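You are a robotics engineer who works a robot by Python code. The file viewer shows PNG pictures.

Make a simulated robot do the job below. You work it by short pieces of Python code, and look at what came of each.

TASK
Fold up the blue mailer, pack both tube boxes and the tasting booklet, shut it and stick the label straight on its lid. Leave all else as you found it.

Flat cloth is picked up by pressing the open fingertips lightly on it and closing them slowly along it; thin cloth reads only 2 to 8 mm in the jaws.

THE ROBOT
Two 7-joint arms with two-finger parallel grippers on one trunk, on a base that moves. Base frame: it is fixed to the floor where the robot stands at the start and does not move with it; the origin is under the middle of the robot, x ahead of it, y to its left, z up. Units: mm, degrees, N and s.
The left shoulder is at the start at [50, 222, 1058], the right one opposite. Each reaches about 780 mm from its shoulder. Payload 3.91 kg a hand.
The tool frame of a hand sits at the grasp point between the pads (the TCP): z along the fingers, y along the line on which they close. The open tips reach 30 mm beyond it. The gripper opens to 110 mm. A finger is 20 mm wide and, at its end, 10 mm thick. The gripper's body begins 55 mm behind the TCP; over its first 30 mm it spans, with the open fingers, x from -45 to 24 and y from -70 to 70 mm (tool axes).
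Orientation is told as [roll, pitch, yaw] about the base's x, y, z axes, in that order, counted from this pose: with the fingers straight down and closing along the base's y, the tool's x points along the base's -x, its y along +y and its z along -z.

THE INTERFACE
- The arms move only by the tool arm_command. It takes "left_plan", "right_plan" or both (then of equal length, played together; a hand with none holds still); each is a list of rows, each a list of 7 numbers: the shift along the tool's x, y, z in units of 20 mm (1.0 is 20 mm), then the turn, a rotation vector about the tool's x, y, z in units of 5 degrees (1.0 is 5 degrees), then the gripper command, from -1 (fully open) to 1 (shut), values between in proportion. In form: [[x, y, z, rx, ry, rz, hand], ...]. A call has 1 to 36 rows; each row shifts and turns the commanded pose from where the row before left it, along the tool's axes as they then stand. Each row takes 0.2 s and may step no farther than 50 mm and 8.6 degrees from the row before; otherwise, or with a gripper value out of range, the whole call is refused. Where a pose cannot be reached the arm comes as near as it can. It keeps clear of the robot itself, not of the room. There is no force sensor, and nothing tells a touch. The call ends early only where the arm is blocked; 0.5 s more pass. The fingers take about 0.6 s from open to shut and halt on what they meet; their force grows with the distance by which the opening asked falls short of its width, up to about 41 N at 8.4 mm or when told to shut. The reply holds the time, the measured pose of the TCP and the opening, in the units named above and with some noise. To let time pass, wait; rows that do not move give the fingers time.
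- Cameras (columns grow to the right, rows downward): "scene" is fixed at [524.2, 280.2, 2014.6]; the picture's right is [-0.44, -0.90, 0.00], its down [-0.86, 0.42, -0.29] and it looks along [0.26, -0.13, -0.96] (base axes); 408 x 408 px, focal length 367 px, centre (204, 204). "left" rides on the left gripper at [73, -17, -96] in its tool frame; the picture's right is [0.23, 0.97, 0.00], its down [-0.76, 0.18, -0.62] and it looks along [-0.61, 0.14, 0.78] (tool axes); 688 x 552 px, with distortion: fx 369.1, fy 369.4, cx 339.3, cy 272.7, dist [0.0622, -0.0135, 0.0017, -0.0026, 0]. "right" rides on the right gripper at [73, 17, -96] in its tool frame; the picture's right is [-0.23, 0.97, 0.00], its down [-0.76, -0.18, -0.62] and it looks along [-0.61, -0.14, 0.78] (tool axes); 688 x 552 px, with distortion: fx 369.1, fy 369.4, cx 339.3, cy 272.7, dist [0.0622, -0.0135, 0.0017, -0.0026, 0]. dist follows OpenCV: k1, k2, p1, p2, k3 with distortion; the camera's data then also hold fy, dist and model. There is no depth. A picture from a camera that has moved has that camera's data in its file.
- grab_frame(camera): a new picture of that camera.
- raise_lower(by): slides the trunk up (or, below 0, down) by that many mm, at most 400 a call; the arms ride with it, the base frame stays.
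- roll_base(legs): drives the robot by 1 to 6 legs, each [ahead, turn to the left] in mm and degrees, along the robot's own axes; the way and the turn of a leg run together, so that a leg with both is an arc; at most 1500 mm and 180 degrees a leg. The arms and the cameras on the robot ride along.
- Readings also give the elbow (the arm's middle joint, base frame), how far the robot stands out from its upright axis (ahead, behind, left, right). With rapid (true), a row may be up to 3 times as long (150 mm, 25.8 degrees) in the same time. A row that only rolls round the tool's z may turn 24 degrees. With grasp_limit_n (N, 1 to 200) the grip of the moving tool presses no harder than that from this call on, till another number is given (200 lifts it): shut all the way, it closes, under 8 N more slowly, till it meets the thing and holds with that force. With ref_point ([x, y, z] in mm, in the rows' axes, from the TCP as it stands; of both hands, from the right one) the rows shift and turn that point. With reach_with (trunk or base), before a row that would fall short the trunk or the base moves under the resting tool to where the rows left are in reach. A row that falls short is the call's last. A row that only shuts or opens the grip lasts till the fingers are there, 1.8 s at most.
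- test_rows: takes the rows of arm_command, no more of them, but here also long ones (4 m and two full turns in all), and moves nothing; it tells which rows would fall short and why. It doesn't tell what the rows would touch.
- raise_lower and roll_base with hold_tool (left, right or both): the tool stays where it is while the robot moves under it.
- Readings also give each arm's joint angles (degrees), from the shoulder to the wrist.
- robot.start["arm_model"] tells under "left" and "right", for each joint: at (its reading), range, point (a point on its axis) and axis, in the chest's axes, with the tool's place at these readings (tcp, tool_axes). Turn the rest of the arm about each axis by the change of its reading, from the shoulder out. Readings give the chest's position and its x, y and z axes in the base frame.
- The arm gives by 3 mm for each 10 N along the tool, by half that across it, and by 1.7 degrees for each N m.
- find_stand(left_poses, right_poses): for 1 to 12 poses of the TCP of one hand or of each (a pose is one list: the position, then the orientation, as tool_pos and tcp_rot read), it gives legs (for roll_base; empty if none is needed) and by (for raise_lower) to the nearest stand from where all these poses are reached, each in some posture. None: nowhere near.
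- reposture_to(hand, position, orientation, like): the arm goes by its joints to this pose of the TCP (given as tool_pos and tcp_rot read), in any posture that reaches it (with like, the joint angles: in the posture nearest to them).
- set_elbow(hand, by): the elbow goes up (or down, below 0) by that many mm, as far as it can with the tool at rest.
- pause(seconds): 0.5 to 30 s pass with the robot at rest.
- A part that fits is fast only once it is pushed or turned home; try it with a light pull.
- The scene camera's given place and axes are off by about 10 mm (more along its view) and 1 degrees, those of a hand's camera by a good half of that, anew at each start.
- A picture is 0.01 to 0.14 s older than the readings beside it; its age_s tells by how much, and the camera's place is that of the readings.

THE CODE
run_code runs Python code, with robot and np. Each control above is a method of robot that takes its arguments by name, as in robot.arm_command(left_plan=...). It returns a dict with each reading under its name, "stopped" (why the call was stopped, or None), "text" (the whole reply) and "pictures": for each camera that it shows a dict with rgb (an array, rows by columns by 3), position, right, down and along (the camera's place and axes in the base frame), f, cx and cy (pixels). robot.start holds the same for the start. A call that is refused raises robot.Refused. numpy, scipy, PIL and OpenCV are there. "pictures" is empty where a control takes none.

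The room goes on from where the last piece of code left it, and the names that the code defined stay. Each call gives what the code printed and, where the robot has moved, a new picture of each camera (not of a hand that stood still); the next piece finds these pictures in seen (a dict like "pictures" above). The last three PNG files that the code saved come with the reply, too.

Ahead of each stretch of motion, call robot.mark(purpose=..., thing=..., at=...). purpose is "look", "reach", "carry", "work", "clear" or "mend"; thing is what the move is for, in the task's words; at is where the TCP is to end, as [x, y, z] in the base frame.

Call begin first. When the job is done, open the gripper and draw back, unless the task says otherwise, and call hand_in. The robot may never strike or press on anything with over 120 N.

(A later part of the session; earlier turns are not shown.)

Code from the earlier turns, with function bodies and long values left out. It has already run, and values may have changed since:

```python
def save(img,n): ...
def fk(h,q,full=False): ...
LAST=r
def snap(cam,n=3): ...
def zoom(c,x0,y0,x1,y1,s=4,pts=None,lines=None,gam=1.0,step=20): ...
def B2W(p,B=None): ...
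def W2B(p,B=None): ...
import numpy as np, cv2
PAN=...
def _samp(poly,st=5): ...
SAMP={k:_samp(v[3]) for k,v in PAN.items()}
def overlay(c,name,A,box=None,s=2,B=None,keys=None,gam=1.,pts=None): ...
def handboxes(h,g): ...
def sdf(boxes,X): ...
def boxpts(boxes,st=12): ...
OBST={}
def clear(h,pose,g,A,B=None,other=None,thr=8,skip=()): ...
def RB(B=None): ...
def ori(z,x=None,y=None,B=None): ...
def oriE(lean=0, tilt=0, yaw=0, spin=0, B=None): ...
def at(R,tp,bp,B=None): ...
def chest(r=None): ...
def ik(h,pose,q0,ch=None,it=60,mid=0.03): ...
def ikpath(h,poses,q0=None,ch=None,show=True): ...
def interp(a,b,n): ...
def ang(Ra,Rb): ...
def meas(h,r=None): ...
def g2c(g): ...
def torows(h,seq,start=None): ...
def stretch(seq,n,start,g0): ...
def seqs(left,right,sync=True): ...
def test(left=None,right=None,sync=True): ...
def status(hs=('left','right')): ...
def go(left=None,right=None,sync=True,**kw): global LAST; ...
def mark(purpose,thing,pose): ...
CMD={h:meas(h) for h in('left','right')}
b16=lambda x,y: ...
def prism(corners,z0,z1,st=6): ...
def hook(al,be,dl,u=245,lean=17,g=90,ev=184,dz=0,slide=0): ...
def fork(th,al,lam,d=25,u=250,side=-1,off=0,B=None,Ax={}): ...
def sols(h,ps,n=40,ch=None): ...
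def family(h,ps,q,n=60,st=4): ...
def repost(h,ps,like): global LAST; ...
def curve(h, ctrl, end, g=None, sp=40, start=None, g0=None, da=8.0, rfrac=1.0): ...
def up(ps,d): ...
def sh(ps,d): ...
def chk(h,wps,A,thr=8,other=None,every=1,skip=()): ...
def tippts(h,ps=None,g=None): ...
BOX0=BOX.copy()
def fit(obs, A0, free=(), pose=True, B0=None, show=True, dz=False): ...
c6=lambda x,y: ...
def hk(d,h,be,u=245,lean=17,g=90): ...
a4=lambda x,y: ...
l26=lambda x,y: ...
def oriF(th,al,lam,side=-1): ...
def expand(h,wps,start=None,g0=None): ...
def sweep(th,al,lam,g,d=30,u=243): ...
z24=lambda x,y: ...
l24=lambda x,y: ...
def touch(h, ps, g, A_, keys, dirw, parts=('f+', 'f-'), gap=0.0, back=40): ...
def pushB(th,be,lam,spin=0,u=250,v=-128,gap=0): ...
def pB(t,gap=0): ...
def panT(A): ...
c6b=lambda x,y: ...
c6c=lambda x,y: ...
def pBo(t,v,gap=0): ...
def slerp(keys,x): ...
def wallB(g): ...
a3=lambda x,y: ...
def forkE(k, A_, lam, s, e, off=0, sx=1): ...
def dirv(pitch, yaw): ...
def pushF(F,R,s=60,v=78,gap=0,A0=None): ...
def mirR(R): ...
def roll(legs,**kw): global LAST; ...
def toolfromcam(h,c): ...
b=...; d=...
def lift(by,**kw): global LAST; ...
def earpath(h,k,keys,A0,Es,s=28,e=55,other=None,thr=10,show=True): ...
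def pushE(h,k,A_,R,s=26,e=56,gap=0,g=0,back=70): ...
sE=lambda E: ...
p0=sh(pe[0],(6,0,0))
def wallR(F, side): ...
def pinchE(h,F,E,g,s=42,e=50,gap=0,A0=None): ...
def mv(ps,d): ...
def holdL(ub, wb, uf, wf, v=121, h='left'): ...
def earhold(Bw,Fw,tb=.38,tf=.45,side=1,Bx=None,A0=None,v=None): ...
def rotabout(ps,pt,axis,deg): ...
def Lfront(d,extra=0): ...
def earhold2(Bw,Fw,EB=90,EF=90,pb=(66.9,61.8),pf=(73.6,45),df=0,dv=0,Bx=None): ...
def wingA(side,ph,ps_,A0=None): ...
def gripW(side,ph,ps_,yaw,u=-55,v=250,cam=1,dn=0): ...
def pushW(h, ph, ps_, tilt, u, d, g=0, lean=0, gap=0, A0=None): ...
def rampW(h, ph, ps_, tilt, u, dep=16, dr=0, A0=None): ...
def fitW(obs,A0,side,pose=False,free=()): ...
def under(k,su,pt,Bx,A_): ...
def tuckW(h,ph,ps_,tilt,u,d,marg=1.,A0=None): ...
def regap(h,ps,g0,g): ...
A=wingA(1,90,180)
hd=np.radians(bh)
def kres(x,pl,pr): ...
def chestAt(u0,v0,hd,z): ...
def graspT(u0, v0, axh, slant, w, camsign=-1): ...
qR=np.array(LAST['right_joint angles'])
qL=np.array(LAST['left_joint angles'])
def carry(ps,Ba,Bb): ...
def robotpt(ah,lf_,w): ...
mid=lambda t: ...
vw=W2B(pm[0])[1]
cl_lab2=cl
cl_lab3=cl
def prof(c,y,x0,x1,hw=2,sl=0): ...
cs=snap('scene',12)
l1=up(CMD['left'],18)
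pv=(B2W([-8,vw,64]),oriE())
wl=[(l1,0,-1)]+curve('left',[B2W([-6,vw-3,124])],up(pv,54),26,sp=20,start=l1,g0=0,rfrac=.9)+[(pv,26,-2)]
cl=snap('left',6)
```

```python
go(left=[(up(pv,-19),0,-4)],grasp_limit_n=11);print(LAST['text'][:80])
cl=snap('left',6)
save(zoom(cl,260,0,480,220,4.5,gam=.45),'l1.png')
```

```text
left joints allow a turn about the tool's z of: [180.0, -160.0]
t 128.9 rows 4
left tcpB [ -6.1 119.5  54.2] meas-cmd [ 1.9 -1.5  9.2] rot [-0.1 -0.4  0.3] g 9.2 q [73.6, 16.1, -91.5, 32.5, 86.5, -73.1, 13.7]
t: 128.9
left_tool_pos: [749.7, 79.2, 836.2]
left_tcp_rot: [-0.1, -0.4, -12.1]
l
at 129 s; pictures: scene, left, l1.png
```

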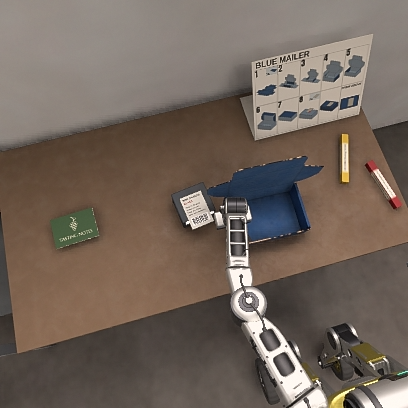

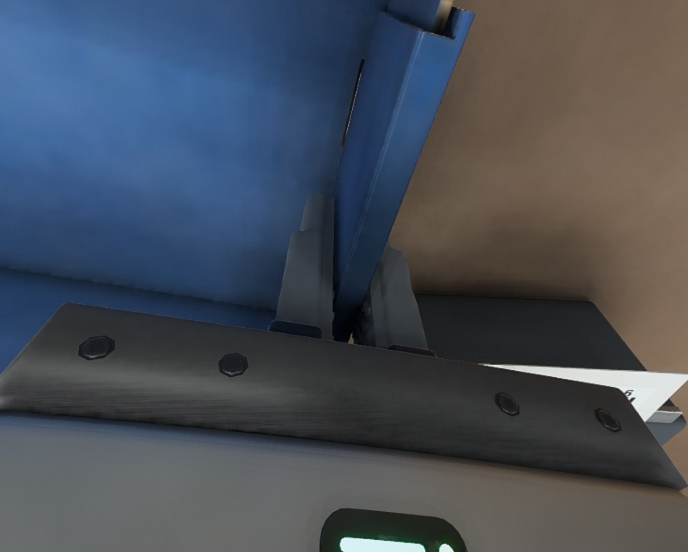

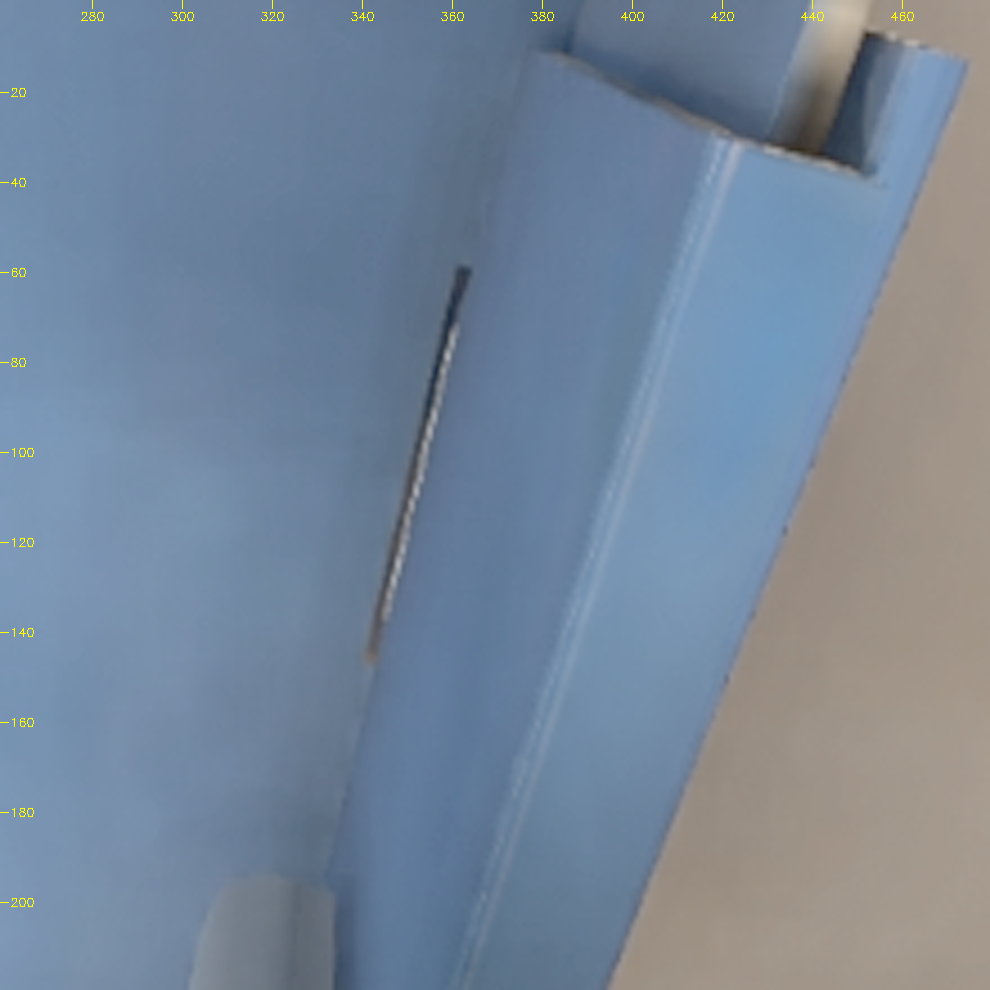

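```python
go(left=[(up(pv,-13),24,-1),(up(pv,-13),24,-1)],grasp_limit_n=200)
cl=snap('left',6)
save(zoom(cl,240,0,480,300,3.6,gam=.45),'l1.png')
```

```text
left joints allow a turn about the tool's z of: [180.0, -160.0]
t 129.5 rows 2
left tcpB [ -8.1 120.9  50.5] meas-cmd [-0.1 -0.1 -0.5] rot [0.  0.  0.1] g 24.5 q [73.4, 16.2, -91.5, 32.7, 86.4, -73.3, 13.8]
at 130 s; pictures: scene, left, l1.png
```

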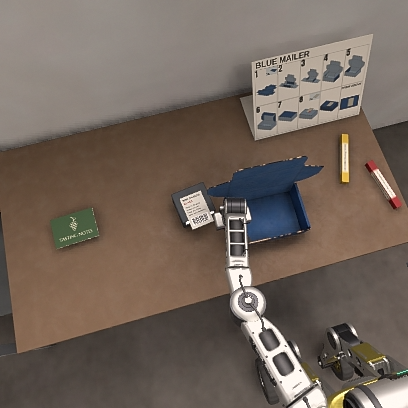

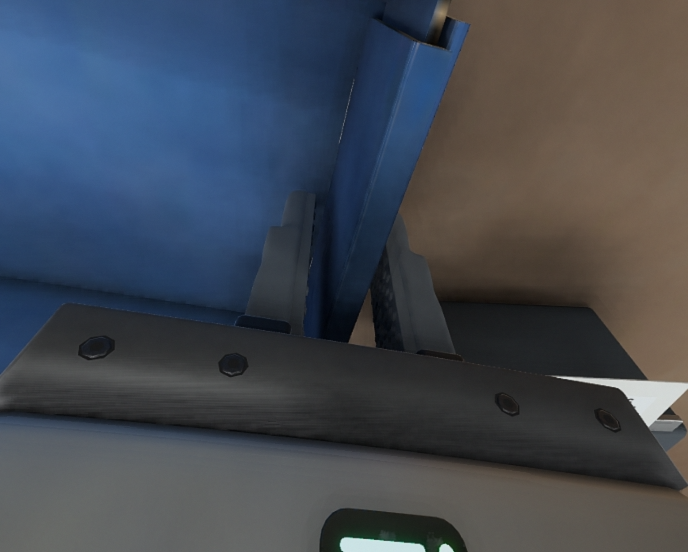

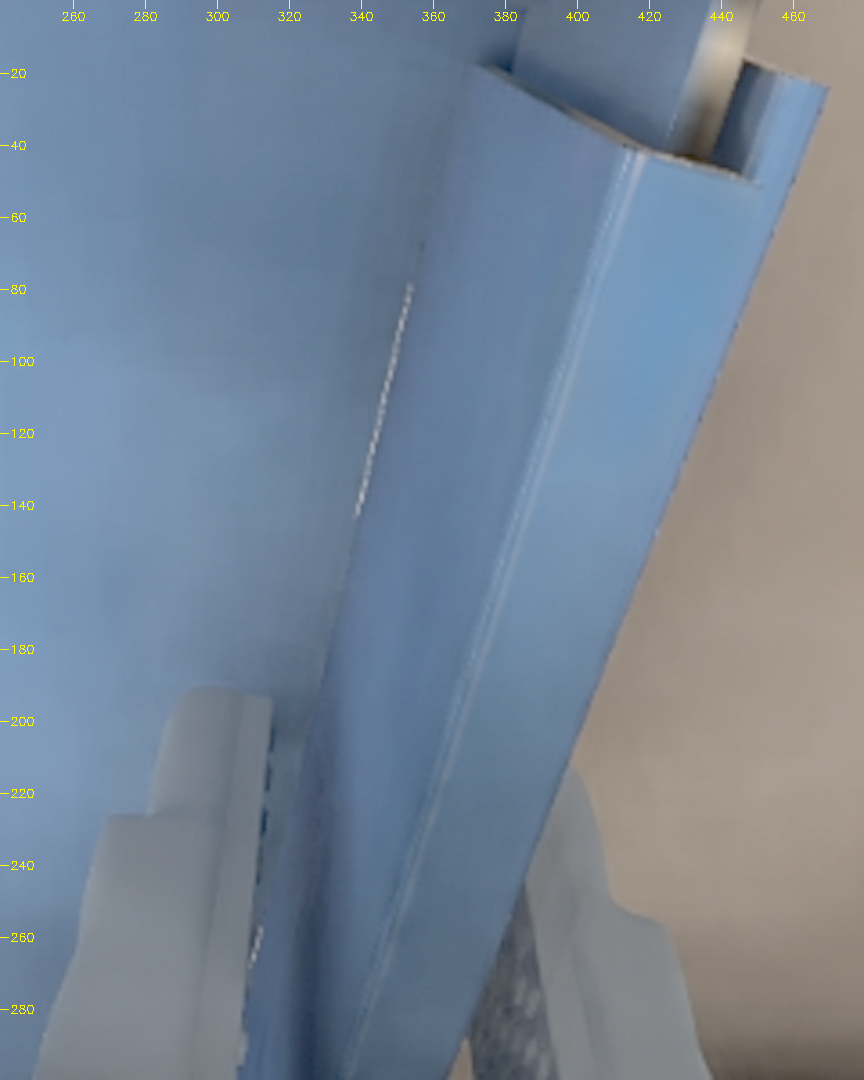

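```python
Rp=oriE(tilt=20);pt=at(Rp,(0,0,30),[-3,vw-4.8,80.3])
a1=(B2W([-6,vw-1,106]),oriE(tilt=3));a2=(B2W([-4,vw-7,120]),oriE(tilt=11))
wl=[(a1,24,-2),(a2,24,-1),(up(pt,9),0,-1),(up(pt,4),0,-1),(up(pt,-14),0,-3)]
for i,(ps,g) in enumerate(expand('left',wl)): print(i,W2B(ps[0]).round(),round(g),clear('left',ps,g,A,thr=5))
test(left=wl)
mark('work','top of the left side wall of the mailer',pt)
go(left=wl)
cl=snap('left',6)
save(zoom(cl,220,0,460,300,3.5,gam=.45),'l1.png')
```

```text
0 [ -7. 121.  78.] 24 {}
1 [ -6. 120. 106.] 24 {}
2 [ -4. 114. 120.] 24 {}
3 [ -4. 110. 119.] 12 {}
4 [ -3. 106. 117.] 0 {}
5 [ -3. 106. 112.] 0 {'f+:Sl': 4.6, 'f+:Il': 4.9, 'f-:Sl': 4.6, 'f-:Il': 4.9}
6 [ -3. 106. 106.] 0 {'f+:Ol': 1.7, 'f+:Sl': -1.1, 'f+:Il': -0.8, 'f-:Sl': 2.0, 'f-:Il': 1.4}
7 [ -3. 106. 100.] 0 {'f+:EFl': 4.1, 'f+:Ol': 0.4, 'f+:Sl': -5.0, 'f+:Il': -5.4, 'f-:EFl': 4.2, 'f-:Sl': 4.0, 'f-:Il': 1.7}
8 [ -3. 106.  94.] 0 {'f+:EFl': -0.9, 'f+:EBl': 3.1, 'f+:Ol': 0.1, 'f+:Sl': -2.9, 'f+:Il': -5.3, 'f-:EFl': 1.2, 'f-:Il': 2.0}
9 rows: every row is in reach
left joints allow a turn about the tool's z of: [200.0, -140.0]
t 131.7 rows 9
left tcpB [ -2.9 104.7 105.7] meas-cmd [ 0.1 -1.3 11.2] rot [ 0.4 -0.1  0.3] g 0.1 q [80.4, 8.8, -101.2, 35.1, 76.2, -83.7, 26.7]
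at 132 s; pictures: scene, left, l1.png
```

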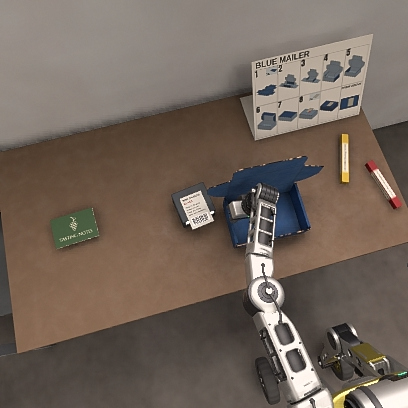

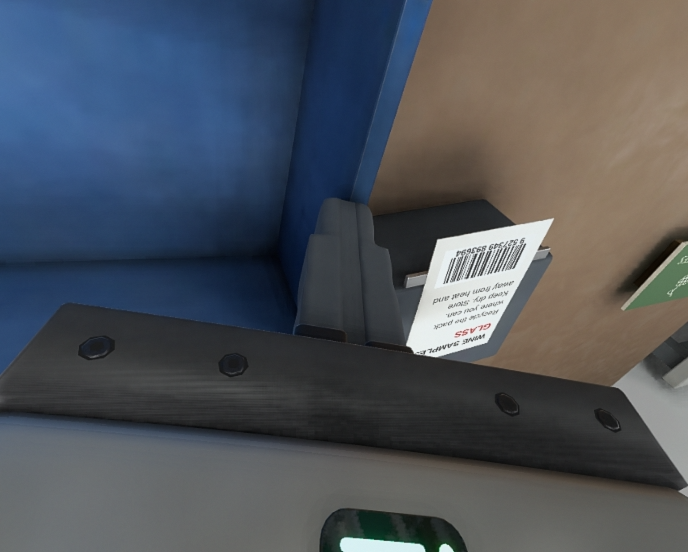

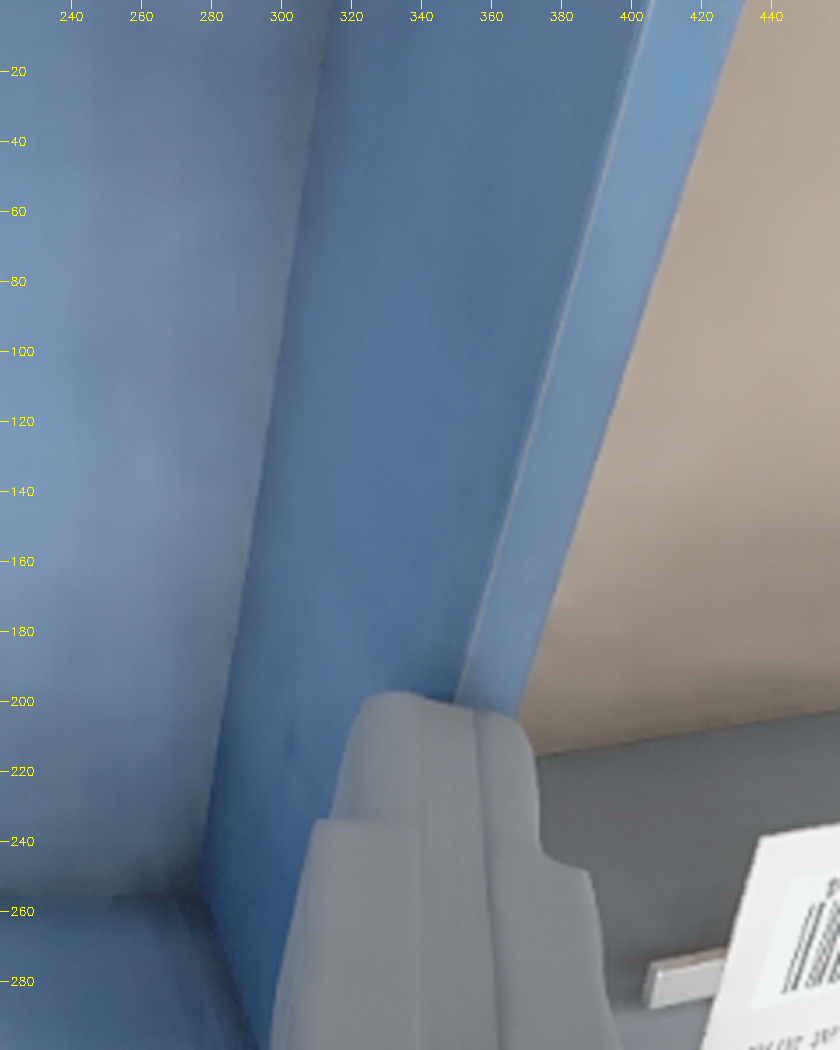

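```python
import inspect
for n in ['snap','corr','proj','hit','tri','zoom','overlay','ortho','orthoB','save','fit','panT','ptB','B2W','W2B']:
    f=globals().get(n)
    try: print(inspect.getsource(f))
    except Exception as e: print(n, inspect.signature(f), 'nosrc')
status()
cs=snap('scene',4);cl=snap('left',3);cr=snap('right',3)
save(zoom(cs,0,0,408,408,3),'s.png');save(zoom(cl,0,0,688,552,1.5),'l.png');save(zoom(cr,0,0,688,552,1.5),'r.png')
```

```text
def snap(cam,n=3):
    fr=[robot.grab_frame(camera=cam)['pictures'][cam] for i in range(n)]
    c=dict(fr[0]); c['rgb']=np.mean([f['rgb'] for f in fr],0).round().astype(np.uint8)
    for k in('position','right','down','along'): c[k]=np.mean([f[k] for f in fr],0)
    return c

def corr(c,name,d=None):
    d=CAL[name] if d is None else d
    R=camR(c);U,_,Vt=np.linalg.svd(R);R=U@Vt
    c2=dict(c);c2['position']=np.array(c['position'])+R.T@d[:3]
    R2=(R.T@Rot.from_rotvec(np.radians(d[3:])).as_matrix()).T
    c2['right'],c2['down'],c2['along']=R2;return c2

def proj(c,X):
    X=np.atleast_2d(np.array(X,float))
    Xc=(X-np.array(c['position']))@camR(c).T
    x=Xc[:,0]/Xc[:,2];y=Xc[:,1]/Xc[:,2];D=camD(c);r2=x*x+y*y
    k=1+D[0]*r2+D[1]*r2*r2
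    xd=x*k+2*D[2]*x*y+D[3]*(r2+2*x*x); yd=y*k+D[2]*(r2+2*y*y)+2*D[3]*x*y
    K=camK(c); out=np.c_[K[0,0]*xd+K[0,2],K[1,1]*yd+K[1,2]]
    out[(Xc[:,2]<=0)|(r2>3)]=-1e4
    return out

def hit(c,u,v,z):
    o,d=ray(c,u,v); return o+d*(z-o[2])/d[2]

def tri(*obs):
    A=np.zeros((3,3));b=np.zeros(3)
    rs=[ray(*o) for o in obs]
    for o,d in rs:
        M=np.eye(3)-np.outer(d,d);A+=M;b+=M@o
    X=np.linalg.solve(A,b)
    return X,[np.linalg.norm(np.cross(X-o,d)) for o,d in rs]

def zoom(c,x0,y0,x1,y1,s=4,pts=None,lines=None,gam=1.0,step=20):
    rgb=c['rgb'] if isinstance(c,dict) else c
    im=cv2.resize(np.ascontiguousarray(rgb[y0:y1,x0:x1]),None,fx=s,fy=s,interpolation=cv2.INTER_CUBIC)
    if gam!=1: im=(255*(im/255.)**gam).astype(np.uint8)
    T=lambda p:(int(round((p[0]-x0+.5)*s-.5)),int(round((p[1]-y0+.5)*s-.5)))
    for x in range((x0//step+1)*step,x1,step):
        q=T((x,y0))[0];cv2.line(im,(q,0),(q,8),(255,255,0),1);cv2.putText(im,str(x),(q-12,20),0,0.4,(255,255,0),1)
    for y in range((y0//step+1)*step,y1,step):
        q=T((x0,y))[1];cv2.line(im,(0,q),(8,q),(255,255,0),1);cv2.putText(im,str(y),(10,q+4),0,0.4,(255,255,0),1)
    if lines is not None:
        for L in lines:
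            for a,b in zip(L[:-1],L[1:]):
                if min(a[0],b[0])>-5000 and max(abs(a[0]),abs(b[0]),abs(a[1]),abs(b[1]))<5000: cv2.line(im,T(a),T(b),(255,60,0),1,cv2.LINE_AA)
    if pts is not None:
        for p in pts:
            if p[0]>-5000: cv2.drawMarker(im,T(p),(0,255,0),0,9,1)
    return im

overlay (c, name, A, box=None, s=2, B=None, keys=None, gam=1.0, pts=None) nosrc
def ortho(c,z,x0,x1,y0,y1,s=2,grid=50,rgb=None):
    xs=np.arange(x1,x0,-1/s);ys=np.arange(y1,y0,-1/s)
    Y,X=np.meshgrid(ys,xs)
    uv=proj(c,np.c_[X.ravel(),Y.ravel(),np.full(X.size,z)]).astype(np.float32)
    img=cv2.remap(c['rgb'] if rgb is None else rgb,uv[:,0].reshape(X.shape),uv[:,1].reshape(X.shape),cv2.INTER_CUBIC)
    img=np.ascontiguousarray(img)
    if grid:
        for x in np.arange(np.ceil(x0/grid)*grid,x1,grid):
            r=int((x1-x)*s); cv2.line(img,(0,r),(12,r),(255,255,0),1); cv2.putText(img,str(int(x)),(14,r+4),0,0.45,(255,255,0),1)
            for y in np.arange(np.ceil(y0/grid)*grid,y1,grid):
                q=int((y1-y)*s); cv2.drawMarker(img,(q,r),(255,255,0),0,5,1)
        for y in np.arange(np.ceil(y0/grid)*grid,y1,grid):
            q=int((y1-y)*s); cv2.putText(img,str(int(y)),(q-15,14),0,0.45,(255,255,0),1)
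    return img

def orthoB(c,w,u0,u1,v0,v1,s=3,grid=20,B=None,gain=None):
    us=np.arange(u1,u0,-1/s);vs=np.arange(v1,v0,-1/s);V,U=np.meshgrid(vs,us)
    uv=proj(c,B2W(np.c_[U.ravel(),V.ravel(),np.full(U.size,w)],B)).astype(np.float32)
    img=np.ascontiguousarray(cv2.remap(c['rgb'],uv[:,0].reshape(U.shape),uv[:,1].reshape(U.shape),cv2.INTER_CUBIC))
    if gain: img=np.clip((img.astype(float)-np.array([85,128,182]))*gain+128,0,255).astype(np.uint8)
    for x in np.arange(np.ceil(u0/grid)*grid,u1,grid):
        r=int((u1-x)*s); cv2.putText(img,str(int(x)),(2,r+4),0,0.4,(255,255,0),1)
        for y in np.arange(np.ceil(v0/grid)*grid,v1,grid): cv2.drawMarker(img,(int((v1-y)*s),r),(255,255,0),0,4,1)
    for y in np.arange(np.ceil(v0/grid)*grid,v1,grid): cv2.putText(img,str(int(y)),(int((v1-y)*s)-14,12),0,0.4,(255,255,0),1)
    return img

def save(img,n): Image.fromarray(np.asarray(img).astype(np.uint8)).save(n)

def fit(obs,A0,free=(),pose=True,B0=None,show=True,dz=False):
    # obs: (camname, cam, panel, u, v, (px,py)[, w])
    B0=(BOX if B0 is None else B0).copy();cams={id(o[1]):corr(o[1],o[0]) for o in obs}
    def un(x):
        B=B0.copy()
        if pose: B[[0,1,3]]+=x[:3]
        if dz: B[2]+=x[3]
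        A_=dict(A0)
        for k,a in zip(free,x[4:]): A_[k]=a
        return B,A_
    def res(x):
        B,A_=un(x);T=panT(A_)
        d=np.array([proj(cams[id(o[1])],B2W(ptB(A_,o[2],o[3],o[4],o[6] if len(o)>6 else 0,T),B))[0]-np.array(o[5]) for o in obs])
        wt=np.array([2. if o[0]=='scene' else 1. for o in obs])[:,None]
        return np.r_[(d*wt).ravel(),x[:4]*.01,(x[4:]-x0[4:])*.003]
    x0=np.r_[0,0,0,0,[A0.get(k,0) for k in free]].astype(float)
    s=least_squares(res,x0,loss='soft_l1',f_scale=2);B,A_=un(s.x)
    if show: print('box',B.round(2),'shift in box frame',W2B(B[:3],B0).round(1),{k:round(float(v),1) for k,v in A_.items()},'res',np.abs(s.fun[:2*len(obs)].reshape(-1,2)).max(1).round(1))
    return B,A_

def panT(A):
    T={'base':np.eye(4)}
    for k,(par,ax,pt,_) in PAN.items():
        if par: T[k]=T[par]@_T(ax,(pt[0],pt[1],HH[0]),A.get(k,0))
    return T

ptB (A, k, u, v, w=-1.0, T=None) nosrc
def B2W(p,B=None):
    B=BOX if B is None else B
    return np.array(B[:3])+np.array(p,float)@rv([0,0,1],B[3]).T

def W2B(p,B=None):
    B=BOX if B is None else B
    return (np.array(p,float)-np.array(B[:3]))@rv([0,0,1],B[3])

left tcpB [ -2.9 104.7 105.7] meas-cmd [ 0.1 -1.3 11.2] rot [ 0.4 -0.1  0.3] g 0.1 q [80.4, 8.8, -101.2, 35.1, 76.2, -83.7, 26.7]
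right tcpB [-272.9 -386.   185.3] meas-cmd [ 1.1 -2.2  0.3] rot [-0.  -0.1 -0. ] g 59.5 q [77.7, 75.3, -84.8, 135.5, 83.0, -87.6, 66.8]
at 132 s; pictures: s.png, l.png, r.png
```

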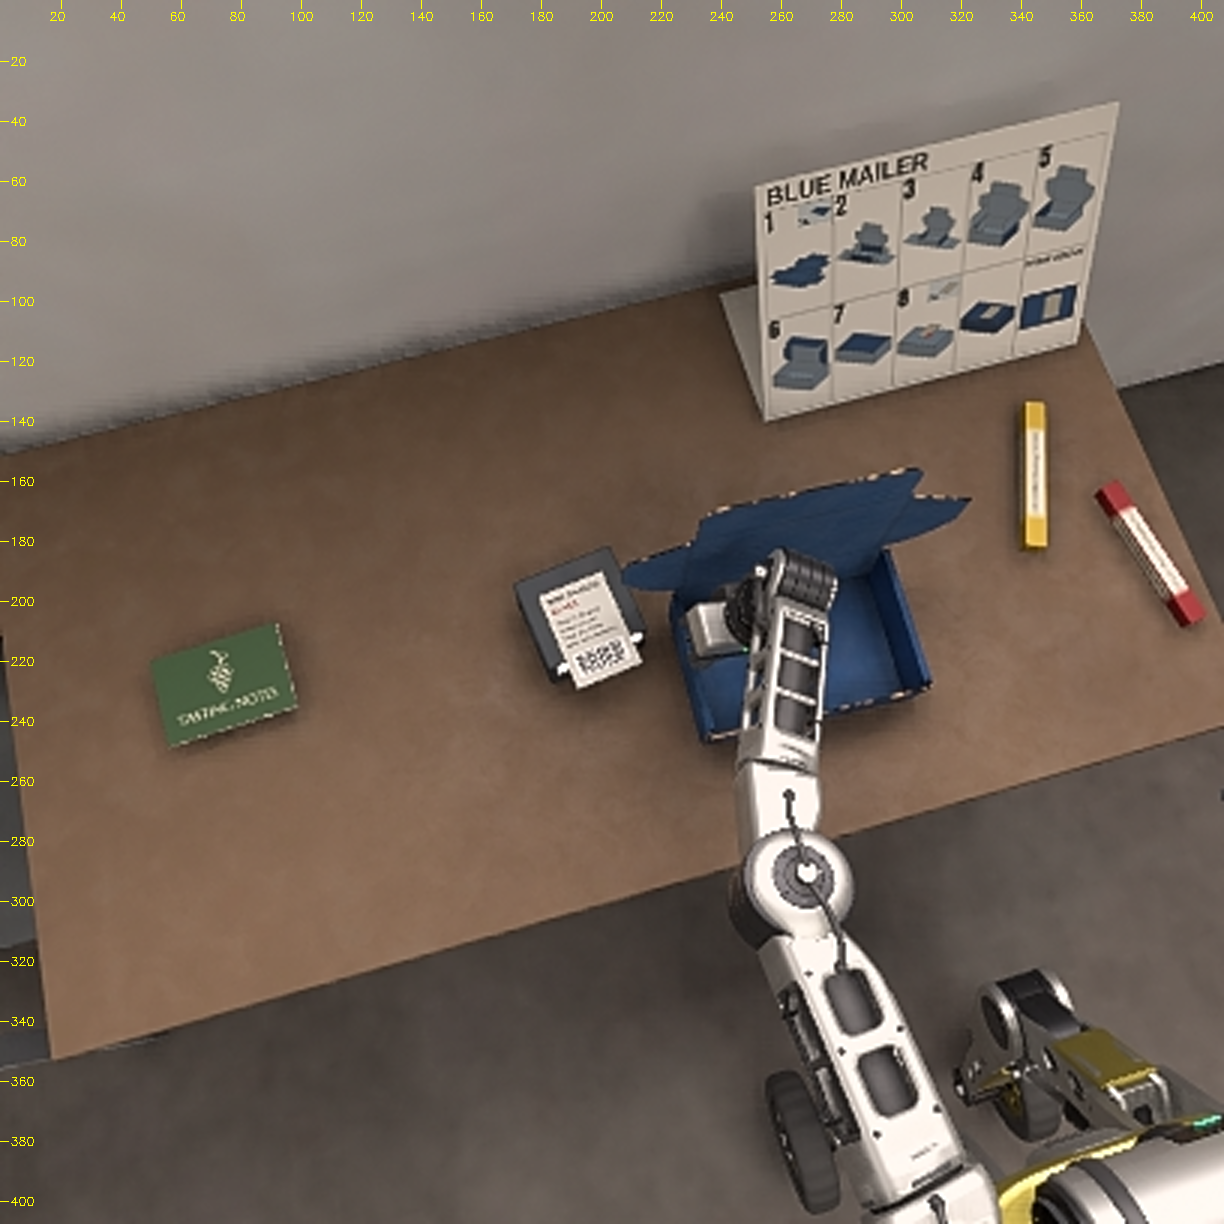

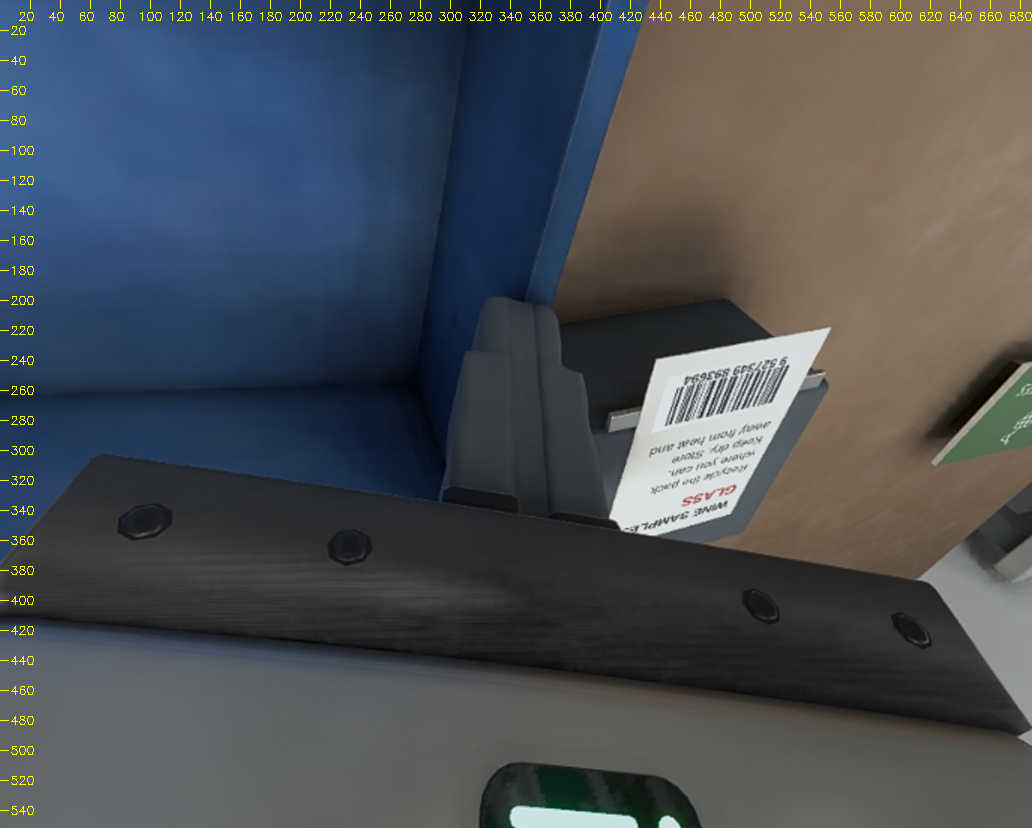

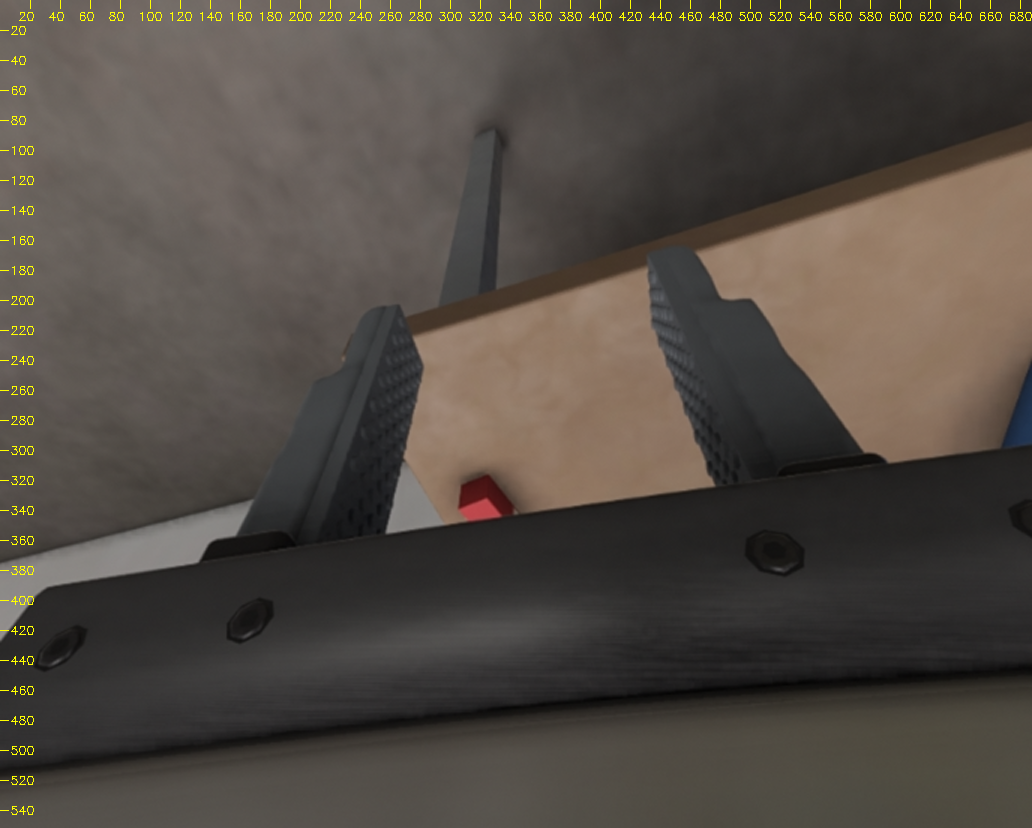

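```python
cs=snap('scene',12)
src=np.float32([[252,62],[372,34],[359,114],[255,139]]);dst=np.float32([[0,0],[1200,0],[1200,800],[0,800]])
Hh=cv2.getPerspectiveTransform(src,dst)
save(cv2.warpPerspective(cs['rgb'],Hh,(1200,800),flags=cv2.INTER_CUBIC),'card.png')
print({k:v for k,v in LAST.items() if k not in('pictures','text')})
print(OBST.keys() if hasattr(OBST,'keys') else OBST)
print(handboxes('left',60))
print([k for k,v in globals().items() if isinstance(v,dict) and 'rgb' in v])
```

```text
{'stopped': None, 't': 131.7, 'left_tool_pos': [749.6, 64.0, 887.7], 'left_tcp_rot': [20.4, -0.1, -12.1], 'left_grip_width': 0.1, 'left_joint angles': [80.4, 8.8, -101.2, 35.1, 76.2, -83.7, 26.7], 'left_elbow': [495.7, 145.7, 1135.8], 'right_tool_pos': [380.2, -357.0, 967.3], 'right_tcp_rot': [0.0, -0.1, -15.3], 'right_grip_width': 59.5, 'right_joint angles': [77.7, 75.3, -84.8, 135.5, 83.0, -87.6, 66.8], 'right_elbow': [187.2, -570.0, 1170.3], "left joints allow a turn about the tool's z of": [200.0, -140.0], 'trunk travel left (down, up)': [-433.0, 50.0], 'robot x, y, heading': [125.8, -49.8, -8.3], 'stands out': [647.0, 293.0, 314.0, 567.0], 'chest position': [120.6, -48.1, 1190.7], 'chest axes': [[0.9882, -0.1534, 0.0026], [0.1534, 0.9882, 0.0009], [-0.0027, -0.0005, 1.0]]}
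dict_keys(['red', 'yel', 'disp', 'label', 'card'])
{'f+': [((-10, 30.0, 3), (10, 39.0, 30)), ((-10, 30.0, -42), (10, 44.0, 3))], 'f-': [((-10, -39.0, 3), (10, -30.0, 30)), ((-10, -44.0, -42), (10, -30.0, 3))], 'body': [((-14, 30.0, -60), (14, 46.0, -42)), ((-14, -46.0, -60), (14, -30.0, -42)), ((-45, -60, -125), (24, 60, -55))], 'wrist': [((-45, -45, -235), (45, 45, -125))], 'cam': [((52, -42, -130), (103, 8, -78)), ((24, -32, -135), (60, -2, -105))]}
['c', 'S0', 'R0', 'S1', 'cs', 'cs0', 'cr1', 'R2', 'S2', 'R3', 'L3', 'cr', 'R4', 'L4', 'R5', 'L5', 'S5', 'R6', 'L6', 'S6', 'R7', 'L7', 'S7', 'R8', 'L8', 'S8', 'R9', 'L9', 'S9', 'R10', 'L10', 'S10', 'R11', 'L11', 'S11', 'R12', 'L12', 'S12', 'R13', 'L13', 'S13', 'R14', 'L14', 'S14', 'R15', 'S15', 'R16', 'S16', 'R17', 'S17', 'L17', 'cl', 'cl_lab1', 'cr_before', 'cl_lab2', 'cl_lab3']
at 132 s; pictures: card.png
```

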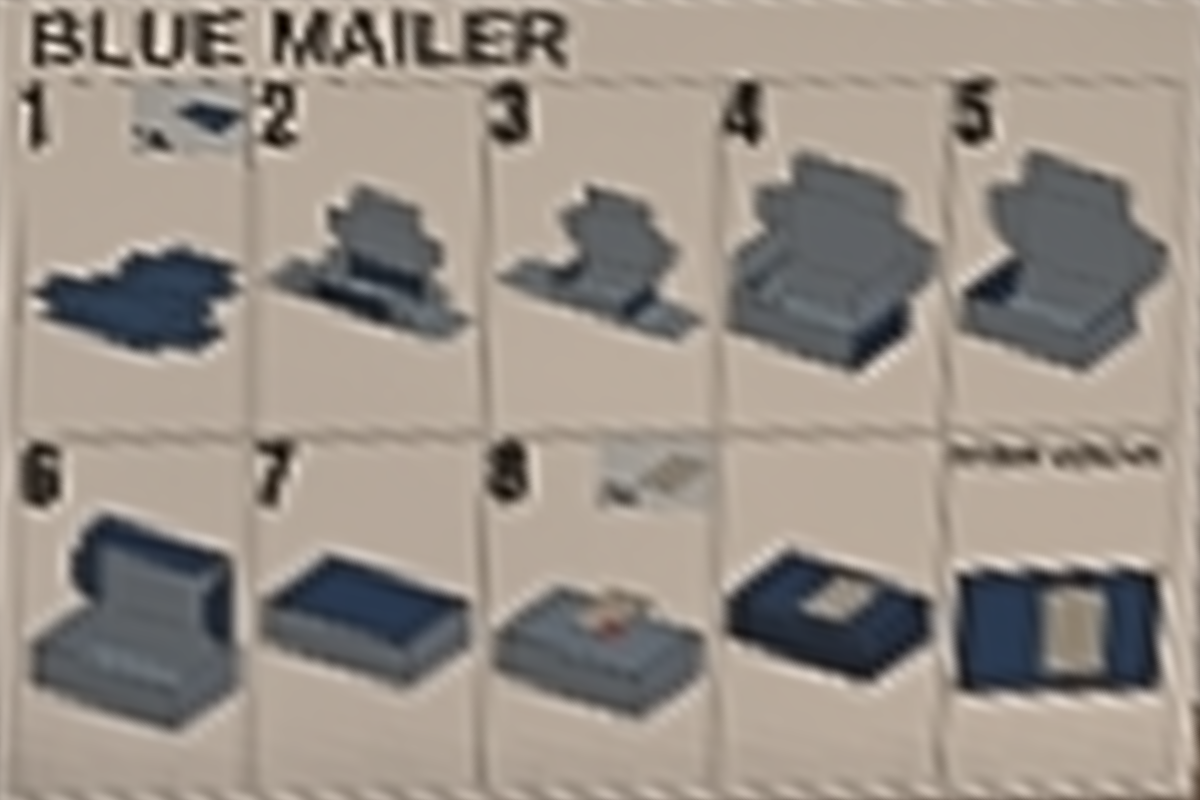

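```python
ps=sh(CMD['left'],(-12,-10,52))
mark('clear','left side wall of the blue mailer',ps)
go(left=[(up(CMD['left'],24),None,-1),(ps,None,-1)])
cl=snap('left',4);cs=snap('scene',6)
save(zoom(cl,200,0,560,380,3,gam=.6),'l.png');save(overlay(cl,'left',A,(0,0,688,552),1.6,gam=.7),'l2.png')
```

```text
left joints allow a turn about the tool's z of: [200.0, -140.0]
t 132.6 rows 2
left tcpB [-13.5  96.4 147.4] meas-cmd [1.5 0.5 0.9] rot [ 0.1 -0.3  0.2] g 0.1 q [85.1, 14.7, -99.3, 49.4, 76.1, -89.4, 33.2]
at 133 s; pictures: scene, left, l.png, l2.png
```

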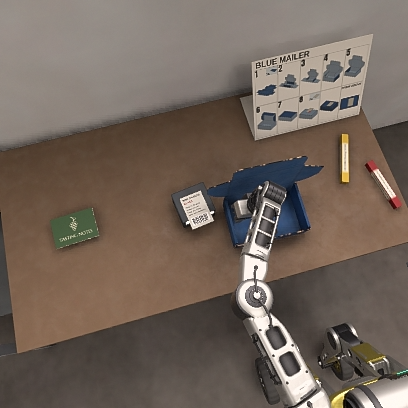

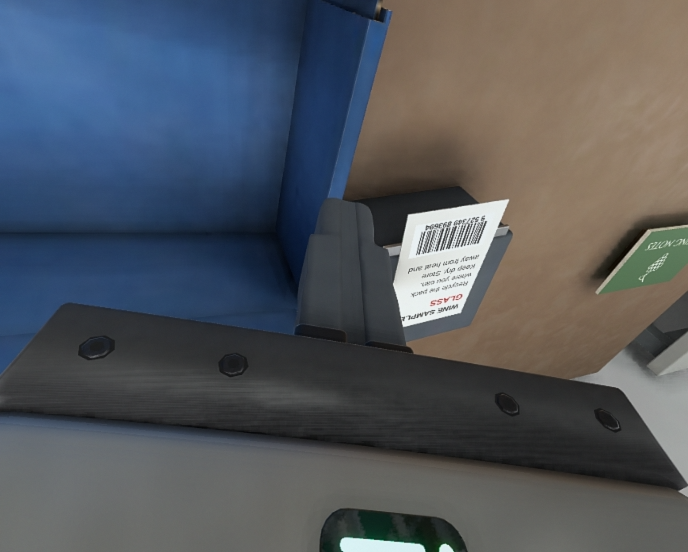

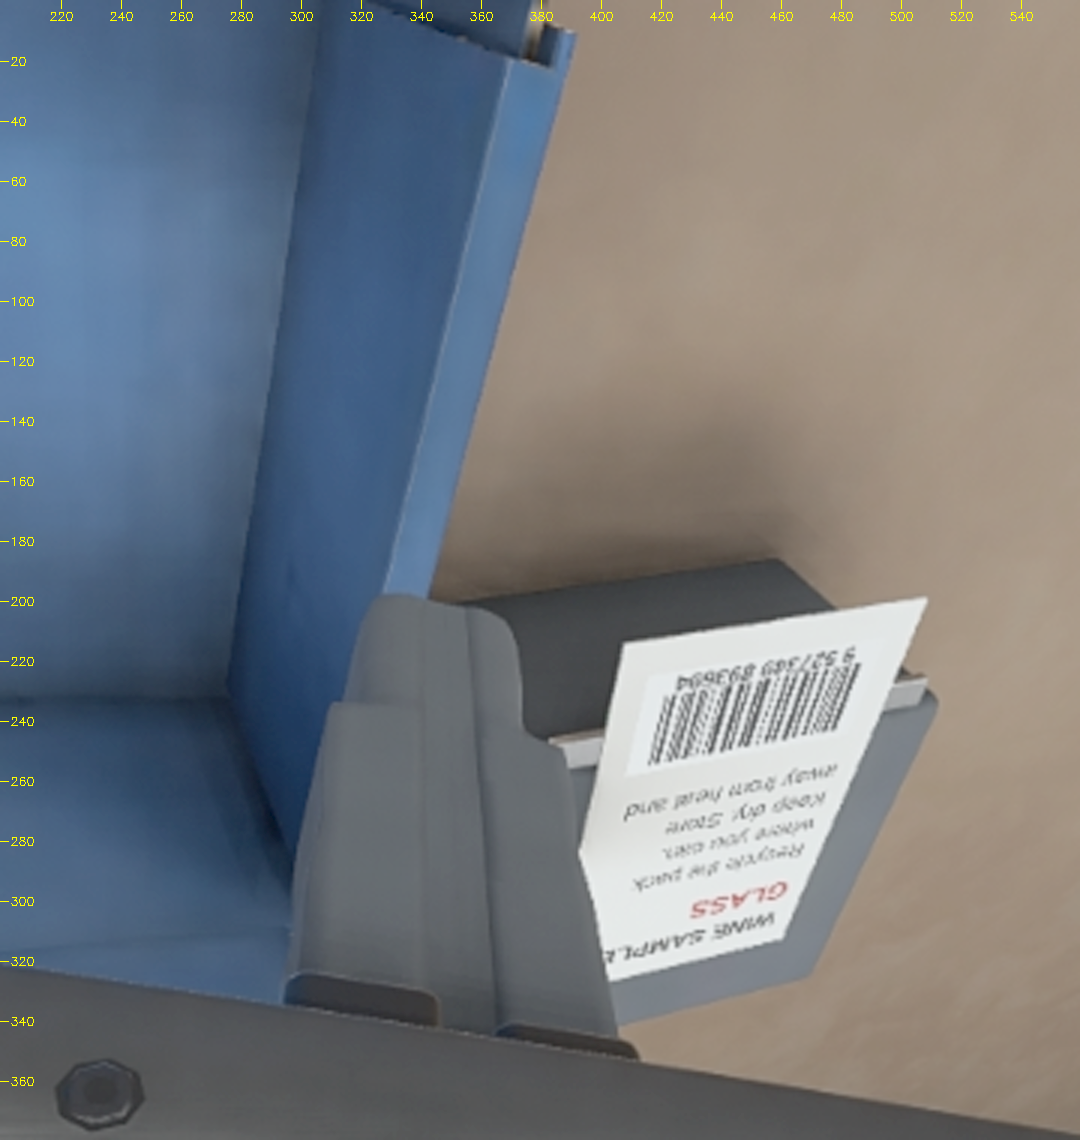

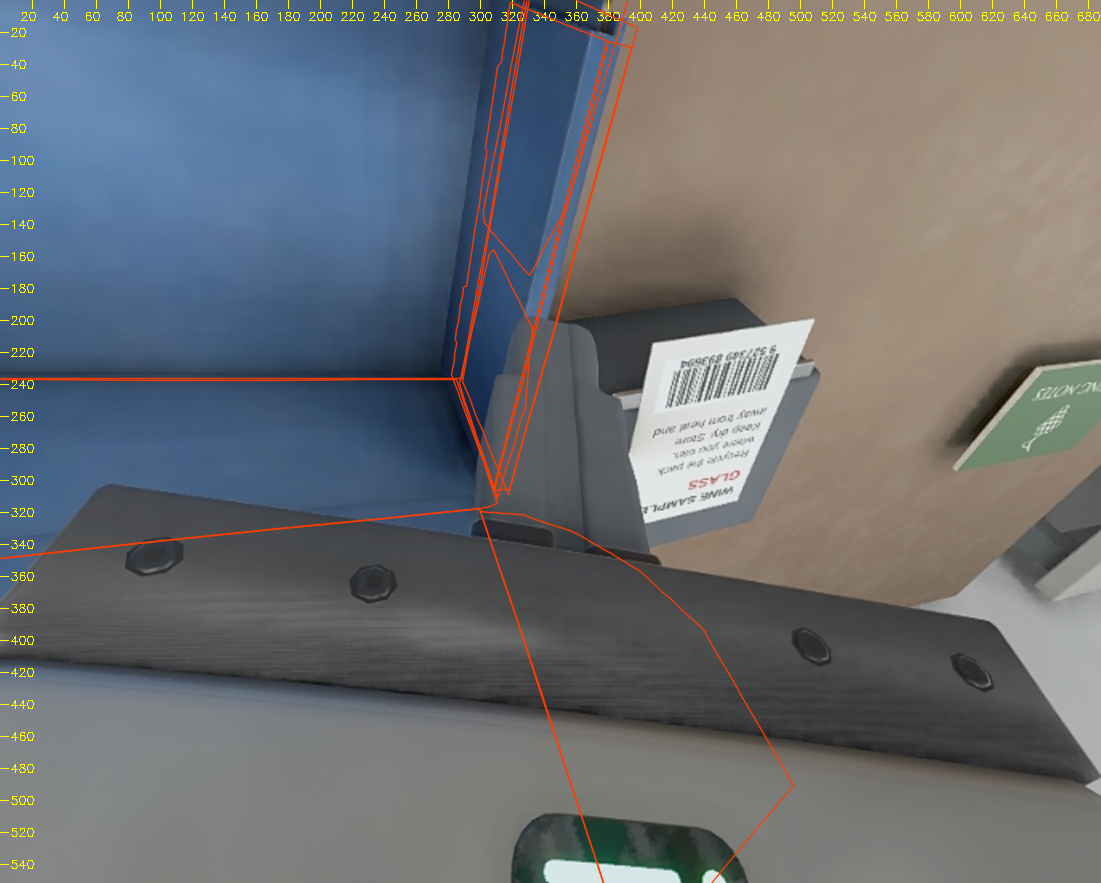

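```python
cl_lab4=cl
def armpts(h,q,ch):
    p,R,pts,axs=fk(h,q,True);W=lambda x:ch[0]+ch[1]@x
    return [W(pts[1]),W(pts[3]),W(pts[5]),W(p)],(W(p),ch[1]@R)
def segd(X,a,b):
    d=b-a;t=np.clip((X-a)@d/(d@d),0,1);return np.linalg.norm(X-(a+t[:,None]*d),axis=1).min()
def boxpts(A_,B=None,keys=None):
    T=panT(A_);return np.vstack([B2W((SAMP[k]@T[k].T)[:,:3],B) for k in (keys or PAN)])
RLt=ori([0,0,-1],x=[-np.cos(np.radians(8)),-np.sin(np.radians(8)),0],B=BOX0)
pLt=(robotpt(290,260,190),RLt)
wp=curve('left',[B2W([-100,120,190])],pLt,110,sp=48)
qs=ikpath('left',[w[0] for w in wp]);test(left=wp);chk('left',wp,A,thr=15)
qL=ik('left',pLt,np.array(LAST['left_joint angles']))[0];qR=np.array(LAST['right_joint angles'])
b=LAST['robot x, y, heading'];p0=W2B([b[0],b[1],782],BOX0);h0=b[2]-BOX0[3];print(p0,h0)
tg=np.array([-295,240.]);d=tg-p0[:2];hd=np.degrees(np.arctan2(d[1],d[0]));print(np.linalg.norm(d),hd)
X=boxpts(A)
seq=[(p0[0],p0[1],a) for a in np.linspace(h0,hd,5)]+[(*(p0[:2]+f*d),hd) for f in(.33,.66,1)]+[(*tg,a) for a in np.linspace(hd,-4,12)]
for u,v,a in seq:
    ch=chestAt(u,v,a,1190);o=[]
    for h,q,g in(('left',qL,110),('right',qR,60)):
        P,ps=armpts(h,q,ch);o.append((round(segd(X,P[0],P[1])),round(segd(X,P[1],P[2])),clear(h,ps,g,A,thr=40)))
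    print(round(u),round(v),round(a),o)
```

```text
0 [ 87.  26. -99.  69.  78. -91.  42.] 0.0 elbow [-286.  215.  393.]
1 [  91.   35. -101.   84.   82.  -90.   50.] 0.0 elbow [-309.  255.  407.]
2 [  93.   43. -102.   97.   84.  -89.   56.] 0.0 elbow [-336.  288.  416.]
3 [  94.   51. -102.  109.   85.  -88.   61.] 0.0 elbow [-366.  316.  418.]
4 [  94.   59. -101.  120.   85.  -87.   65.] 0.0 elbow [-400.  340.  416.]
5 [ 93.  67. -99. 129.  85. -86.  68.] 0.0 elbow [-438.  360.  411.]
6 [ 90.  76. -97. 138.  85. -85.  70.] 0.0 elbow [-483.  374.  406.]
7 rows: every row is in reach
Traceback (most recent call last):
  File "code143", line 12, in <module>
    qs=ikpath('left',[w[0] for w in wp]);test(left=wp);chk('left',wp,A,thr=15)
                                                       ~~~^^^^^^^^^^^^^^^^^^^^
  File "code17", line 21, in chk
    c=clear(h,ps,g,A,thr=thr,other=other,skip=skip)
  File "code143", line 8, in boxpts
    T=panT(A_);return np.vstack([B2W((SAMP[k]@T[k].T)[:,:3],B) for k in (keys or PAN)])
  File "code43", line 6, in panT
    if par: T[k]=T[par]@_T(ax,(pt[0],pt[1],HH[0]),A.get(k,0))
                                                  ^^^^^
AttributeError: 'list' object has no attribute 'get'
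at 133 s; pictures: scene
```

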